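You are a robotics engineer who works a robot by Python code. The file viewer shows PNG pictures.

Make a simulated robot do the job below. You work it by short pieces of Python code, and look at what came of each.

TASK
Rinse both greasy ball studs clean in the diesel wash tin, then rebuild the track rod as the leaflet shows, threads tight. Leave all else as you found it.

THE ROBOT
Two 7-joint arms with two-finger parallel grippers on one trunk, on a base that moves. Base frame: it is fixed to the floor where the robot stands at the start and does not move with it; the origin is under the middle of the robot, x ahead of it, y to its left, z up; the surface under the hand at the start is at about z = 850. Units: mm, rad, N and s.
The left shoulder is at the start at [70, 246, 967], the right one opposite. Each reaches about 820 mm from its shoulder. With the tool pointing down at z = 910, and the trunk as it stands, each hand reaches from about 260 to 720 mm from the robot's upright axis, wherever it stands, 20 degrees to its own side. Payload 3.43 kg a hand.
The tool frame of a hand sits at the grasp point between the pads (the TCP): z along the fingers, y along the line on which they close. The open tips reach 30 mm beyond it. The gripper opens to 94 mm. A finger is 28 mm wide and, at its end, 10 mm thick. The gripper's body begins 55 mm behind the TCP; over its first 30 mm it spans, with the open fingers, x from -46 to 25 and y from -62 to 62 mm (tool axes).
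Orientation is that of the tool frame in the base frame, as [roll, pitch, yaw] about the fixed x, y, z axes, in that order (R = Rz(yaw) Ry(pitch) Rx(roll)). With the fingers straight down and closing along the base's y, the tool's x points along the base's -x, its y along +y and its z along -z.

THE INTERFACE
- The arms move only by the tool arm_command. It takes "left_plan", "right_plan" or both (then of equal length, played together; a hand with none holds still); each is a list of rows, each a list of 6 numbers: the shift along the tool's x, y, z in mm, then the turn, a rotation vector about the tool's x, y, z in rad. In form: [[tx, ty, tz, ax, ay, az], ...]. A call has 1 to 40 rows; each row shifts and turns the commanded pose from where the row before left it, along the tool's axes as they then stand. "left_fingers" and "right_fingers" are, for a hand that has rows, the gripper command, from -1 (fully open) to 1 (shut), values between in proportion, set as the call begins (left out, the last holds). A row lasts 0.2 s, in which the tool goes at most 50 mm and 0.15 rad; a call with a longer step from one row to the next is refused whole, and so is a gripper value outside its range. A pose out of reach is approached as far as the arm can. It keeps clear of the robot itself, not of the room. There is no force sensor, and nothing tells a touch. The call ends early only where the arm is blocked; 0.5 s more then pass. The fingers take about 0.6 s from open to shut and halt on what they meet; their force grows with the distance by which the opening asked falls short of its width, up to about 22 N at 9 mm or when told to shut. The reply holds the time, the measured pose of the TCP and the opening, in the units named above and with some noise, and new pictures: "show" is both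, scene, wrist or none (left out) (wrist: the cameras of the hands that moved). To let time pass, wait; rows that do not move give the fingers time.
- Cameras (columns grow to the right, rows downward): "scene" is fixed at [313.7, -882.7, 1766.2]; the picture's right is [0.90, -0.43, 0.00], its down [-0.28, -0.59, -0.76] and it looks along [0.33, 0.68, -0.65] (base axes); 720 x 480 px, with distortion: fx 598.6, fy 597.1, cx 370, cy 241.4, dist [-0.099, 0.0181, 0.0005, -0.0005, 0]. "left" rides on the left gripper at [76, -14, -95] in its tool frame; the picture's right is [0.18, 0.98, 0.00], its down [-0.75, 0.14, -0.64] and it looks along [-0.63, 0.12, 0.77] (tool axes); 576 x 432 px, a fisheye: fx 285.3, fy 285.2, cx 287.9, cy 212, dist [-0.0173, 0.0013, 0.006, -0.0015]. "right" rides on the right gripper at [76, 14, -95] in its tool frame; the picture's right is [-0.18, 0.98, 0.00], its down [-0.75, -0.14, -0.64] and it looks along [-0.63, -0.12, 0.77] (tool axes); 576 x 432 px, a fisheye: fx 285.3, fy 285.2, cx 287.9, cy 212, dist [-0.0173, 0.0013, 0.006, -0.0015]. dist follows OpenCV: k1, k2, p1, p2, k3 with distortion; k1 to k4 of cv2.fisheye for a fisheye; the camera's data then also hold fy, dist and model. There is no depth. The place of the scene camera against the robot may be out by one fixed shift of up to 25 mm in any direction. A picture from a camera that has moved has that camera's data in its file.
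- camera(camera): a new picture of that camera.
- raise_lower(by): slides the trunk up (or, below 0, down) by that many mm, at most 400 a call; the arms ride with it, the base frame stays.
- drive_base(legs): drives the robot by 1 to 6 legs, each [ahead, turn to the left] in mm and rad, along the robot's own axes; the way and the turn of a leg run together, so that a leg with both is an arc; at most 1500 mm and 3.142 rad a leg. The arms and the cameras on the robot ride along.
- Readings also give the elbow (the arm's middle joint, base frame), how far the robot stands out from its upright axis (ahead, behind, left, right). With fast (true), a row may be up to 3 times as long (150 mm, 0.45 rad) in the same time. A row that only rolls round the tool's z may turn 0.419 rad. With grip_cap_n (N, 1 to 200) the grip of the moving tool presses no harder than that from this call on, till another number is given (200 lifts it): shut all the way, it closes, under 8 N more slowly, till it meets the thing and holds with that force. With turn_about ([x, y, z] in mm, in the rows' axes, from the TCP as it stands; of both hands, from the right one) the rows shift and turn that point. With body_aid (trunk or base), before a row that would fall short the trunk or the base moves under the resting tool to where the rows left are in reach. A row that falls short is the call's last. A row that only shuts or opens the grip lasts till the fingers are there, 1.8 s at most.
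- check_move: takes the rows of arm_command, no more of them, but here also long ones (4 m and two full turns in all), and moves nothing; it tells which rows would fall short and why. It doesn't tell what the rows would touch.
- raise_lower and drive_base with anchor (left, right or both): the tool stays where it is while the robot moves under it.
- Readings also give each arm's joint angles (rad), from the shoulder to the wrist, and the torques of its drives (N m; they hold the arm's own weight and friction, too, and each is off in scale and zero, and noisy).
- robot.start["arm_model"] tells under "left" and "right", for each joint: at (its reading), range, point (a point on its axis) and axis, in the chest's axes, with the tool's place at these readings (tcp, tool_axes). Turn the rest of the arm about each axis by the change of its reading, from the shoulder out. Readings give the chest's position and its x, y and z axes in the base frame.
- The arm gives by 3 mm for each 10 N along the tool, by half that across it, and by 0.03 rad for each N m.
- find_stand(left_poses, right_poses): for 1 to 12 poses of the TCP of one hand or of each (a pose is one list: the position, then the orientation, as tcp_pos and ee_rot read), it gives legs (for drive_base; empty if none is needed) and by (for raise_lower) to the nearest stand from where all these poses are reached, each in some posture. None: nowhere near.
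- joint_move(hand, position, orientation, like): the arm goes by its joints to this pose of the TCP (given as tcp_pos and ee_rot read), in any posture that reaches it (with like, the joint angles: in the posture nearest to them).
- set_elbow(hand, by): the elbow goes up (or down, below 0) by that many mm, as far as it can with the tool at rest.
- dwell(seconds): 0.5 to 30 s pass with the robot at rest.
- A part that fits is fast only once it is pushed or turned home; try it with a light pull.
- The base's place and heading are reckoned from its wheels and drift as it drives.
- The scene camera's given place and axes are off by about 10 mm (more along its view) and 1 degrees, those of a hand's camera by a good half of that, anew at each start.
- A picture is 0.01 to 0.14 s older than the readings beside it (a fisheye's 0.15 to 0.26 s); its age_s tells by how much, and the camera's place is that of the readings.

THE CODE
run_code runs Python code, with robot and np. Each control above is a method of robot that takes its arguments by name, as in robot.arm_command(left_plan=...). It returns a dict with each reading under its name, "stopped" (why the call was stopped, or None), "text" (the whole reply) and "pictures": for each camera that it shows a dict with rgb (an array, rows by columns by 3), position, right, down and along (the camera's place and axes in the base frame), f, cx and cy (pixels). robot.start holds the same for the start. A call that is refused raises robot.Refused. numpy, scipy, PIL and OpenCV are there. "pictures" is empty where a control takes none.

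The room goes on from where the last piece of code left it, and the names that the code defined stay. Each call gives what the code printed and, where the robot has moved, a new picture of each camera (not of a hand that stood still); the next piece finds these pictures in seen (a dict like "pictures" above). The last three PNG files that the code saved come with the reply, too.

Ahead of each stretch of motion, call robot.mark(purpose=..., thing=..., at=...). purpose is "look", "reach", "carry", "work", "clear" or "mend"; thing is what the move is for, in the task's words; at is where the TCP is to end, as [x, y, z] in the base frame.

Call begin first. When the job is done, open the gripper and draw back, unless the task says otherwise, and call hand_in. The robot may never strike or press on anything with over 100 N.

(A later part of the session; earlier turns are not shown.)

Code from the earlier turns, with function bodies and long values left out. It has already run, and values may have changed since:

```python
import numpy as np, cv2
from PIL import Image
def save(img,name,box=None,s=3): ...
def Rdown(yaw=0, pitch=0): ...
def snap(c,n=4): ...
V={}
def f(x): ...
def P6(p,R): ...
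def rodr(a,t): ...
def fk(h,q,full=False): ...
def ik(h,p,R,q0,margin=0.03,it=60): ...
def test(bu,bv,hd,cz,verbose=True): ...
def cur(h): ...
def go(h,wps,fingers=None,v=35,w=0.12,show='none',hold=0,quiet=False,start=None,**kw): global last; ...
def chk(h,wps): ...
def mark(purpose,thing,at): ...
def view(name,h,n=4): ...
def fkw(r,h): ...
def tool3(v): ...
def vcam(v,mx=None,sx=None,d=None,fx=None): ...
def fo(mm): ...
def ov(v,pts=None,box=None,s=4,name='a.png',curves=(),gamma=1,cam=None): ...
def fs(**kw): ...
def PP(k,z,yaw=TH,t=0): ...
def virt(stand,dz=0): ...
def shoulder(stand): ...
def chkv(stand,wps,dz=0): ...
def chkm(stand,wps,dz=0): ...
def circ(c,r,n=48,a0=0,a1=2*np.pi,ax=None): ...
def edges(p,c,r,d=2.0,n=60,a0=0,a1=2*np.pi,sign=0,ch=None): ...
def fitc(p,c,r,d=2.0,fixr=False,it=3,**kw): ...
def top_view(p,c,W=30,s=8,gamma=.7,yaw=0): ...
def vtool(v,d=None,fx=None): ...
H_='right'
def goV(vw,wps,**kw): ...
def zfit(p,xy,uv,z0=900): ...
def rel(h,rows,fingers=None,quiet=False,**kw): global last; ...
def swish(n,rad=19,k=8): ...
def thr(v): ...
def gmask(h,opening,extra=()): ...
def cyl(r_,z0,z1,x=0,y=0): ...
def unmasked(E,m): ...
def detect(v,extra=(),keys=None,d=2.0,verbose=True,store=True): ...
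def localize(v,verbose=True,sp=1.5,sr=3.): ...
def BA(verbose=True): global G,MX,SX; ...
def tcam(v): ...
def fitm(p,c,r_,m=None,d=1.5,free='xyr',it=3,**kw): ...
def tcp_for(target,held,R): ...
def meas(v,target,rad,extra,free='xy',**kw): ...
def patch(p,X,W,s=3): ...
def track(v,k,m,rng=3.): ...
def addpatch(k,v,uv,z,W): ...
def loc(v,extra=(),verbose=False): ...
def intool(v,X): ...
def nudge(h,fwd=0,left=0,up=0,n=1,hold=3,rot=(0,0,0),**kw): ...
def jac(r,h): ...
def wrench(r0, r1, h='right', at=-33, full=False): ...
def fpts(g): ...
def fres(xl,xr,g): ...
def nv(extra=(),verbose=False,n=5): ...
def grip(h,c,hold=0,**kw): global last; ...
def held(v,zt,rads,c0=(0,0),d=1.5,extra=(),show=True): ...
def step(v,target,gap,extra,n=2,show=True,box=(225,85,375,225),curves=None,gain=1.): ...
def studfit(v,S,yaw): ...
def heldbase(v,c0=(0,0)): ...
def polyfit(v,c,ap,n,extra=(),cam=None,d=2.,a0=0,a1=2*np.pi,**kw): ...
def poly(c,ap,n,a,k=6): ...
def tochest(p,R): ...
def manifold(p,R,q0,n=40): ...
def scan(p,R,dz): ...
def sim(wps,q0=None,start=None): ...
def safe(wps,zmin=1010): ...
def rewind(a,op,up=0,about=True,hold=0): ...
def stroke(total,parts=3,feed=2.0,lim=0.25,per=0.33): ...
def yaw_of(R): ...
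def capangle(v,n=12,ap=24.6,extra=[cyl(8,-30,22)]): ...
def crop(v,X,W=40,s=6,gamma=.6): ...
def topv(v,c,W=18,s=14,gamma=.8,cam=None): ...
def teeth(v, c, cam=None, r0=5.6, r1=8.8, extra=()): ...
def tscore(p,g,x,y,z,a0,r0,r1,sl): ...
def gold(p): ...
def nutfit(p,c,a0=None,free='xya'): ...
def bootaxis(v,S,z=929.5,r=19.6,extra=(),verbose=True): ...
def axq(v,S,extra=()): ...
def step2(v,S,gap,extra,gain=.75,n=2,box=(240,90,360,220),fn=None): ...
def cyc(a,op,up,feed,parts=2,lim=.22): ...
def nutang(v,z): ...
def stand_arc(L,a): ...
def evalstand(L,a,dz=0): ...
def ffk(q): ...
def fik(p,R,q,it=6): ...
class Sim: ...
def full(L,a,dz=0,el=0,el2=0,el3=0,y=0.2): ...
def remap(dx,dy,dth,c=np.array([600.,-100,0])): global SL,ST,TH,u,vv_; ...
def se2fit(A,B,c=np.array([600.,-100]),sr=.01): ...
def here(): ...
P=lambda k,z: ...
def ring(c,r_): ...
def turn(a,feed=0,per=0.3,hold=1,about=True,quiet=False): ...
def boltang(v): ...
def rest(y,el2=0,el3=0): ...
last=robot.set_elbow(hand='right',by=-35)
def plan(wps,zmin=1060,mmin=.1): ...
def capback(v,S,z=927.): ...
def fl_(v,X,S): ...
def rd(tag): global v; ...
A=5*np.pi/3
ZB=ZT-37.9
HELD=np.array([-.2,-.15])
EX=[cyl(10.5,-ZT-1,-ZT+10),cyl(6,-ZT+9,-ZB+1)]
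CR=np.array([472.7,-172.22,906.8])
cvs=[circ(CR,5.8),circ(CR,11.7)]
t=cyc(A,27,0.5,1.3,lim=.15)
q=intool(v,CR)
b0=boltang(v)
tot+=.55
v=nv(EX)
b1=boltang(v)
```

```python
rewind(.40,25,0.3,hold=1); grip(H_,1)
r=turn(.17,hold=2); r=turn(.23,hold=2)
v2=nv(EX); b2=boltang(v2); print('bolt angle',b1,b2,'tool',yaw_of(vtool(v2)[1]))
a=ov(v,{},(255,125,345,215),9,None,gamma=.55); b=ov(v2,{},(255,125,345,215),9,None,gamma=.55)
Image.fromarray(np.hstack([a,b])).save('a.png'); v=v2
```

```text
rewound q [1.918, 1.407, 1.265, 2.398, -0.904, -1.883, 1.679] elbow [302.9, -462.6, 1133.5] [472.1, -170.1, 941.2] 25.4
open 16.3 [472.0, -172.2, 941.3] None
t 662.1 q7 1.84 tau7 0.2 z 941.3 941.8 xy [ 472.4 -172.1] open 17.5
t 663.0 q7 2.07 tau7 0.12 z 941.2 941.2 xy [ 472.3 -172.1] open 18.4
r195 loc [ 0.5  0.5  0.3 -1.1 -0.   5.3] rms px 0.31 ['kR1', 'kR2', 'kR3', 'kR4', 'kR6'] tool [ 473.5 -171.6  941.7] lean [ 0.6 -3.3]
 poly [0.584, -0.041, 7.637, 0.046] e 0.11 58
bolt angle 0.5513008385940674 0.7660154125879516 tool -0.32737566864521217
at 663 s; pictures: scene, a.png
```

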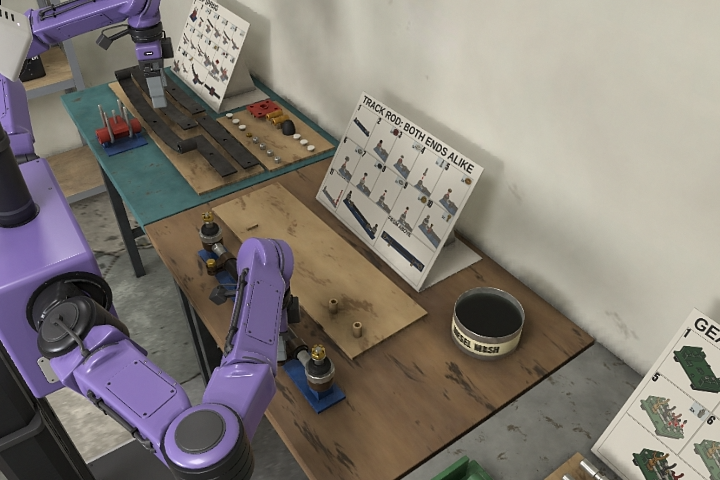

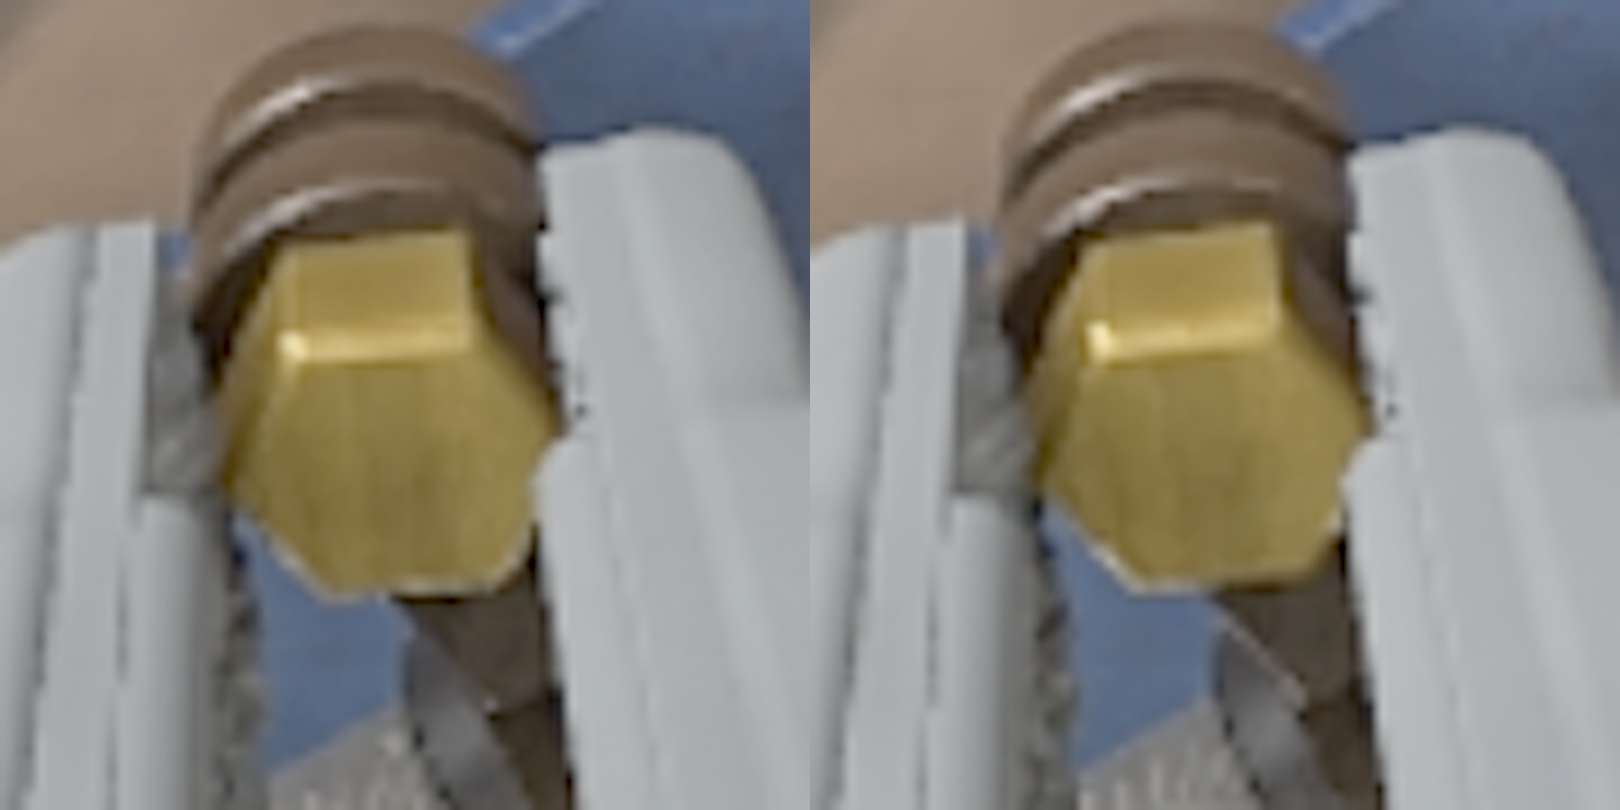

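```python
END=np.array([462.,-150,1130])
mark('clear','clamp bolt (right end)',END)
rel(H_,[[0]*6]+[[0,0,-14,0,0,0]]+[[0,0,-30,0,0,0]],fingers=fo(30))
wps=[(np.array([470.,-168,1040]),Rdown(-.15)),(END,Rdown(.15))]
plan(wps,mmin=.05)
go(H_,wps,fingers=-1,hold=3)
v=nv()
p=snap('scene',5); save(p['rgb'],'a.png',(170,170,560,430),4)
save(V[v]['rgb'][::-1,::-1].copy(),'b.png',None,2.5)
p=snap('left',5); save(p['rgb'],'c.png',None,2)
```

```text
t 664.4 pos [472.9, -170.2, 988.1] rot [-3.14, 0.002, 2.8] open 30.2 q7 2.143 tau [11.6, -2.09, 7.37, -1.09, 0.17, -0.17, 0.01]
every row is in reach | margin 0.16 elbow min 1157 [2.34, 1.19, 1.42, 2.18, -0.12, -2.37, 1.94]
right t 666.1 pos [ 461.6 -152.1 1127.3] err [-0.4 -2.1 -2.7] roterr [6.5 1.  1.6] open 94.0 q [2.328, 1.208, 1.431, 2.19, -0.117, -2.372, 1.943]
r196 loc [-0.3  0.9  0.8 -0.2  0.1  1. ] rms px 0.09 ['kR1', 'kR2', 'kR3', 'kR4', 'kR6', 'kR7'] tool [ 460.9 -151.  1128.6] lean [-0.7  6.4]
at 666 s; pictures: scene, right, a.png, b.png, c.png
```

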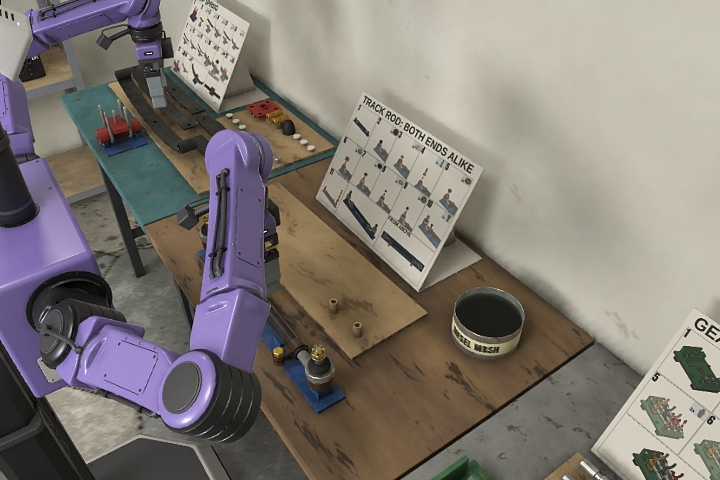

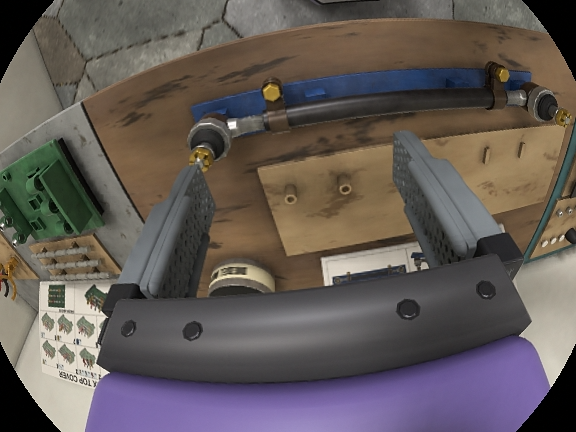

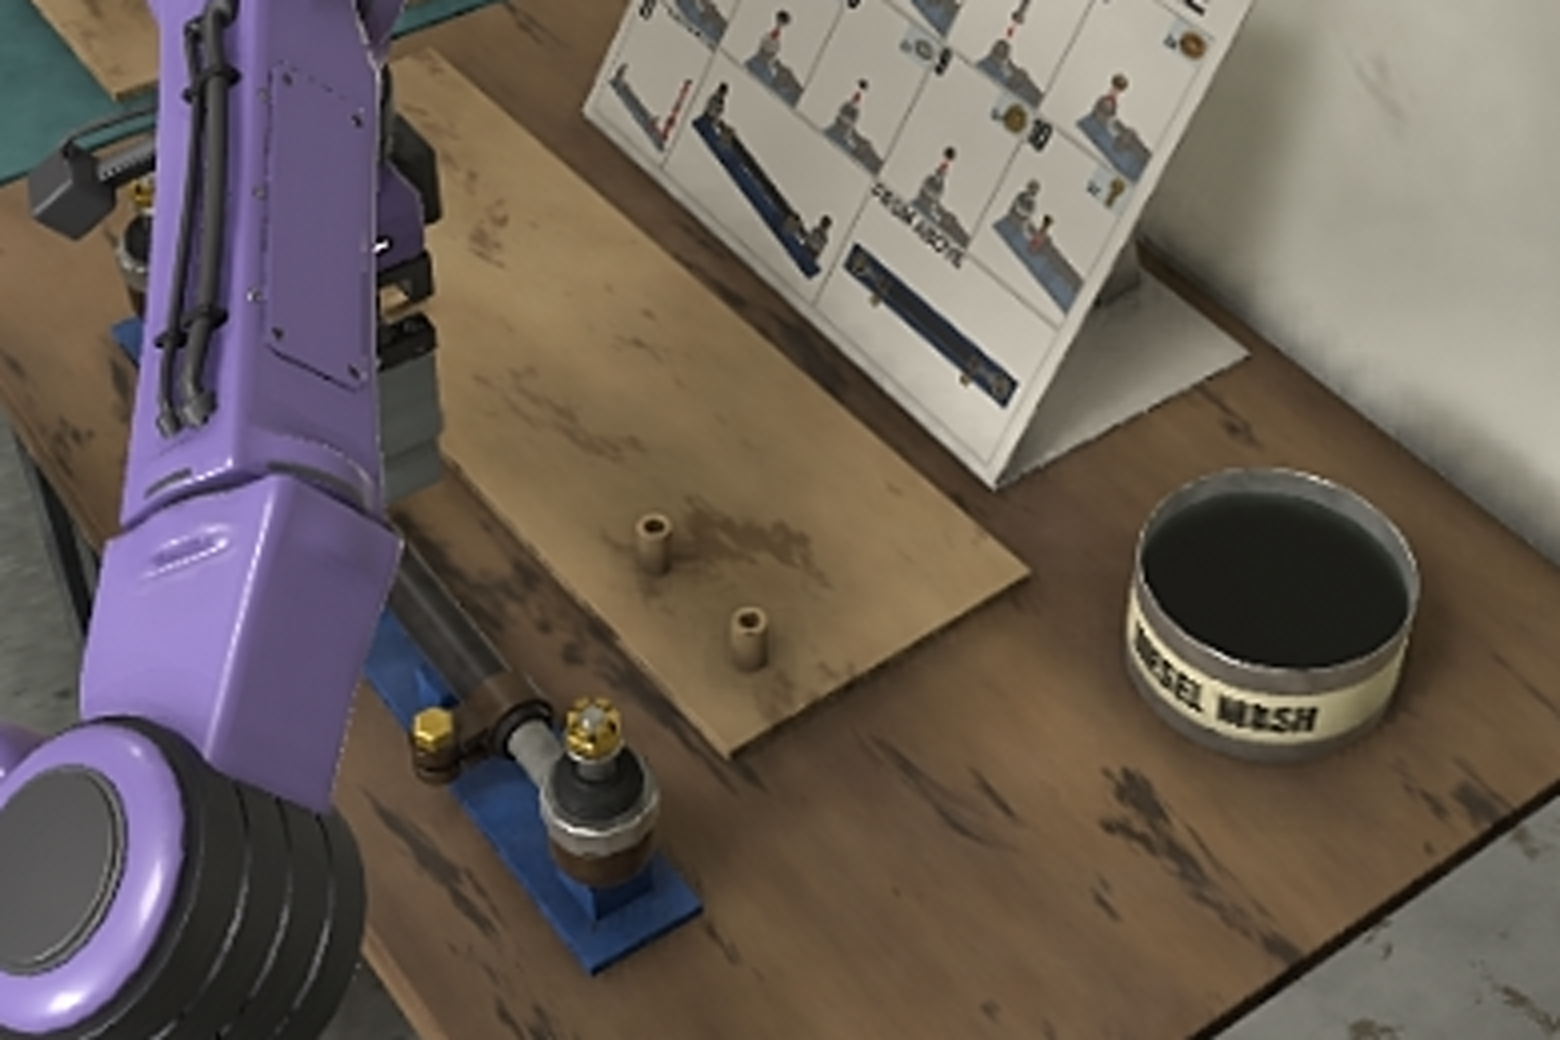

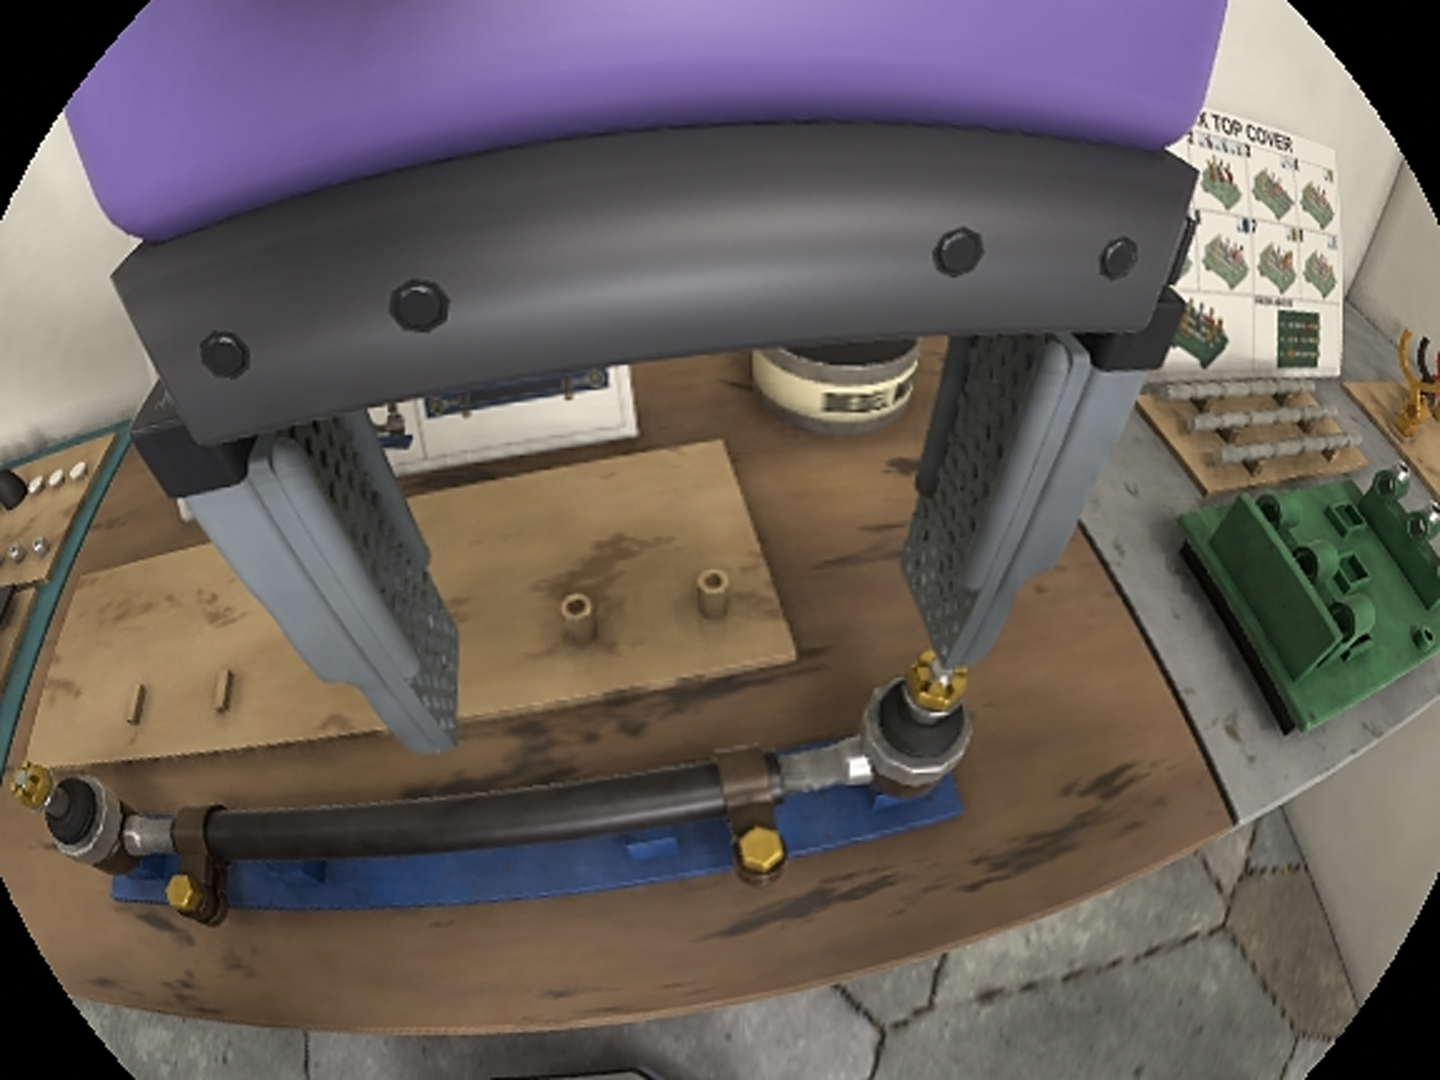

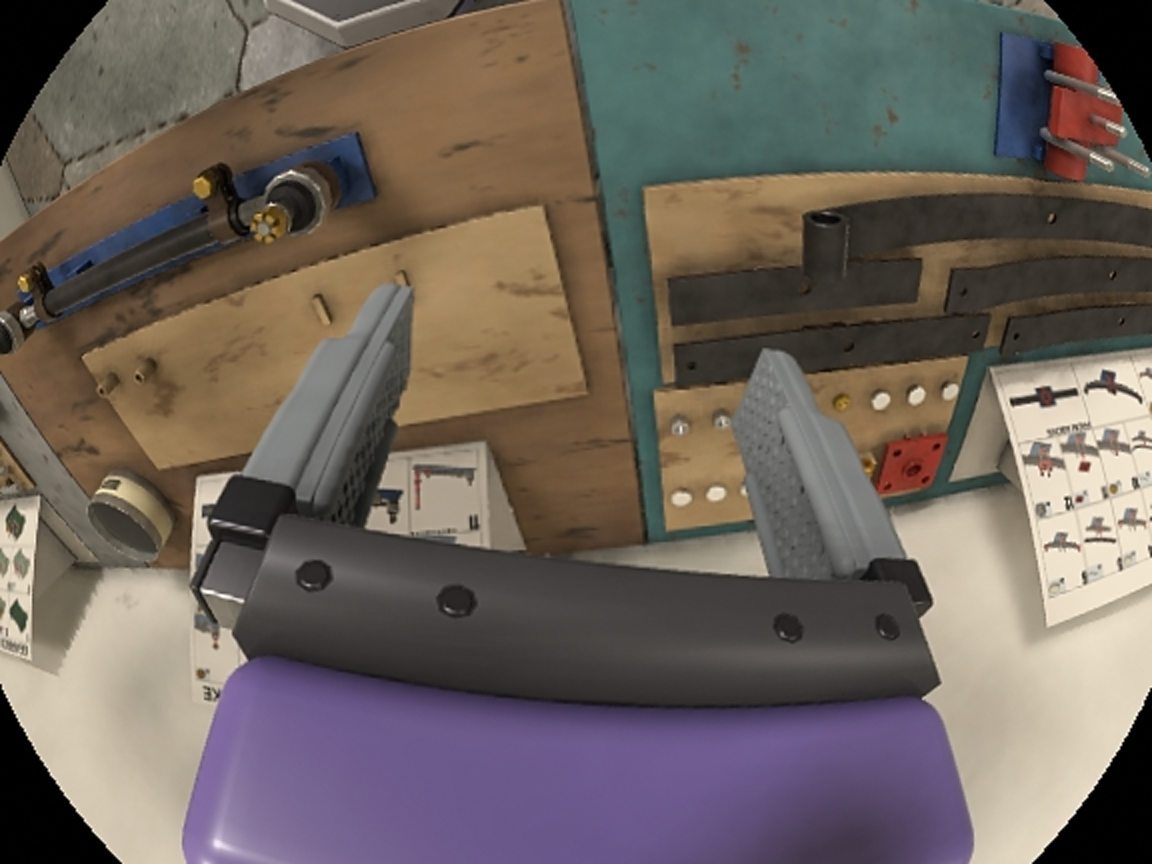

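```python
s0=robot.start['pictures']['scene']['rgb']; s1=snap('scene',5)['rgb']
d=np.abs(cv2.GaussianBlur(s0,(0,0),1).astype(int)-cv2.GaussianBlur(s1,(0,0),1).astype(int)).max(2)
Image.fromarray(np.vstack([np.hstack([s0,s1]),np.hstack([np.dstack([np.clip(d*4,0,255).astype(np.uint8)]*3),np.zeros_like(s0)])])).save('a.png')
pl=snap('left',6)['rgb']; pr=V[v]['rgb']
g=lambda im:(255*(im/255.)**.6).astype(np.uint8)
a=g(cv2.resize(pl[65:145,90:180],None,fx=9,fy=9,interpolation=cv2.INTER_CUBIC))[::-1,::-1]
b=g(cv2.resize(pr[70:180,175:299],(810,720),interpolation=cv2.INTER_CUBIC))[::-1,::-1]
Image.fromarray(np.hstack([a,b])).save('b.png')
print(last['left_opening'],last['right_opening'],last['right_tcp_pos'],last['left_tcp_pos'])
```

```text
93.8 94.0 [461.6, -152.1, 1127.3] [430.2, 413.2, 1201.8]
at 666 s; pictures: a.png, b.png
```

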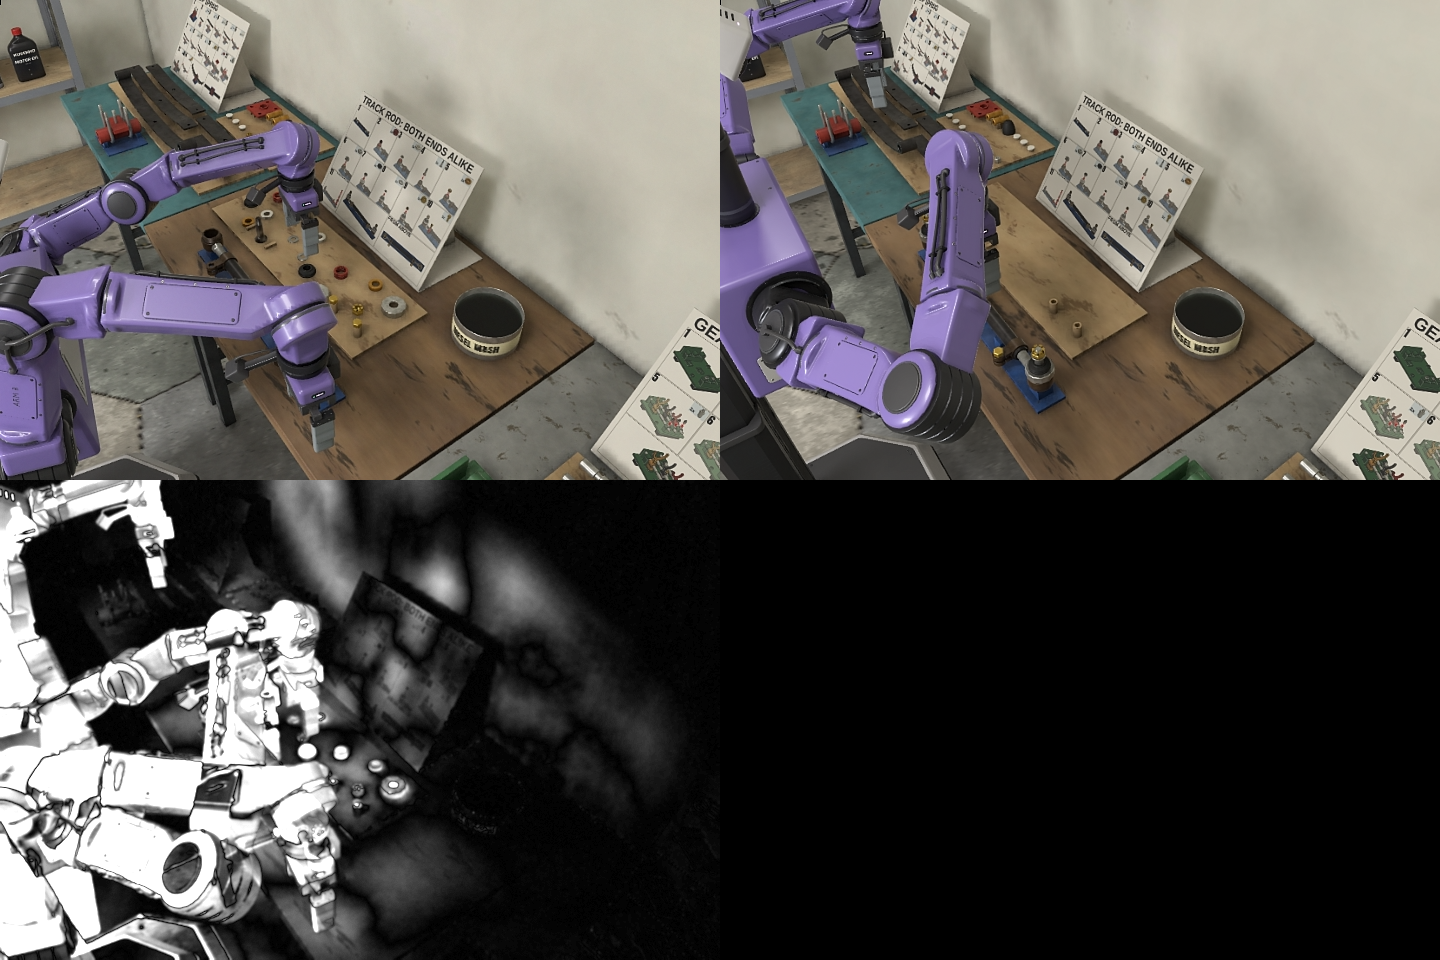

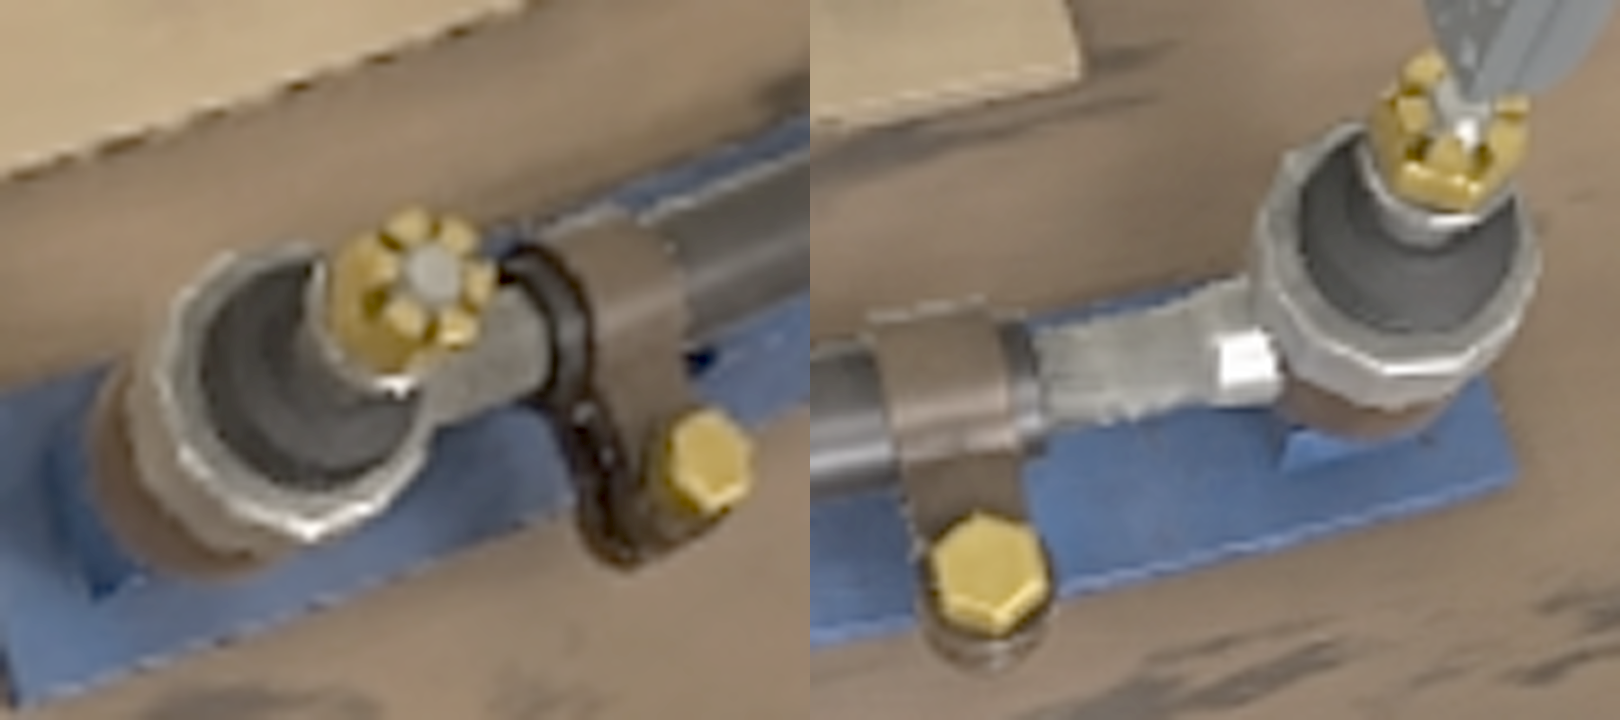

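Request:
hand_in()

```text
Handed in.
```

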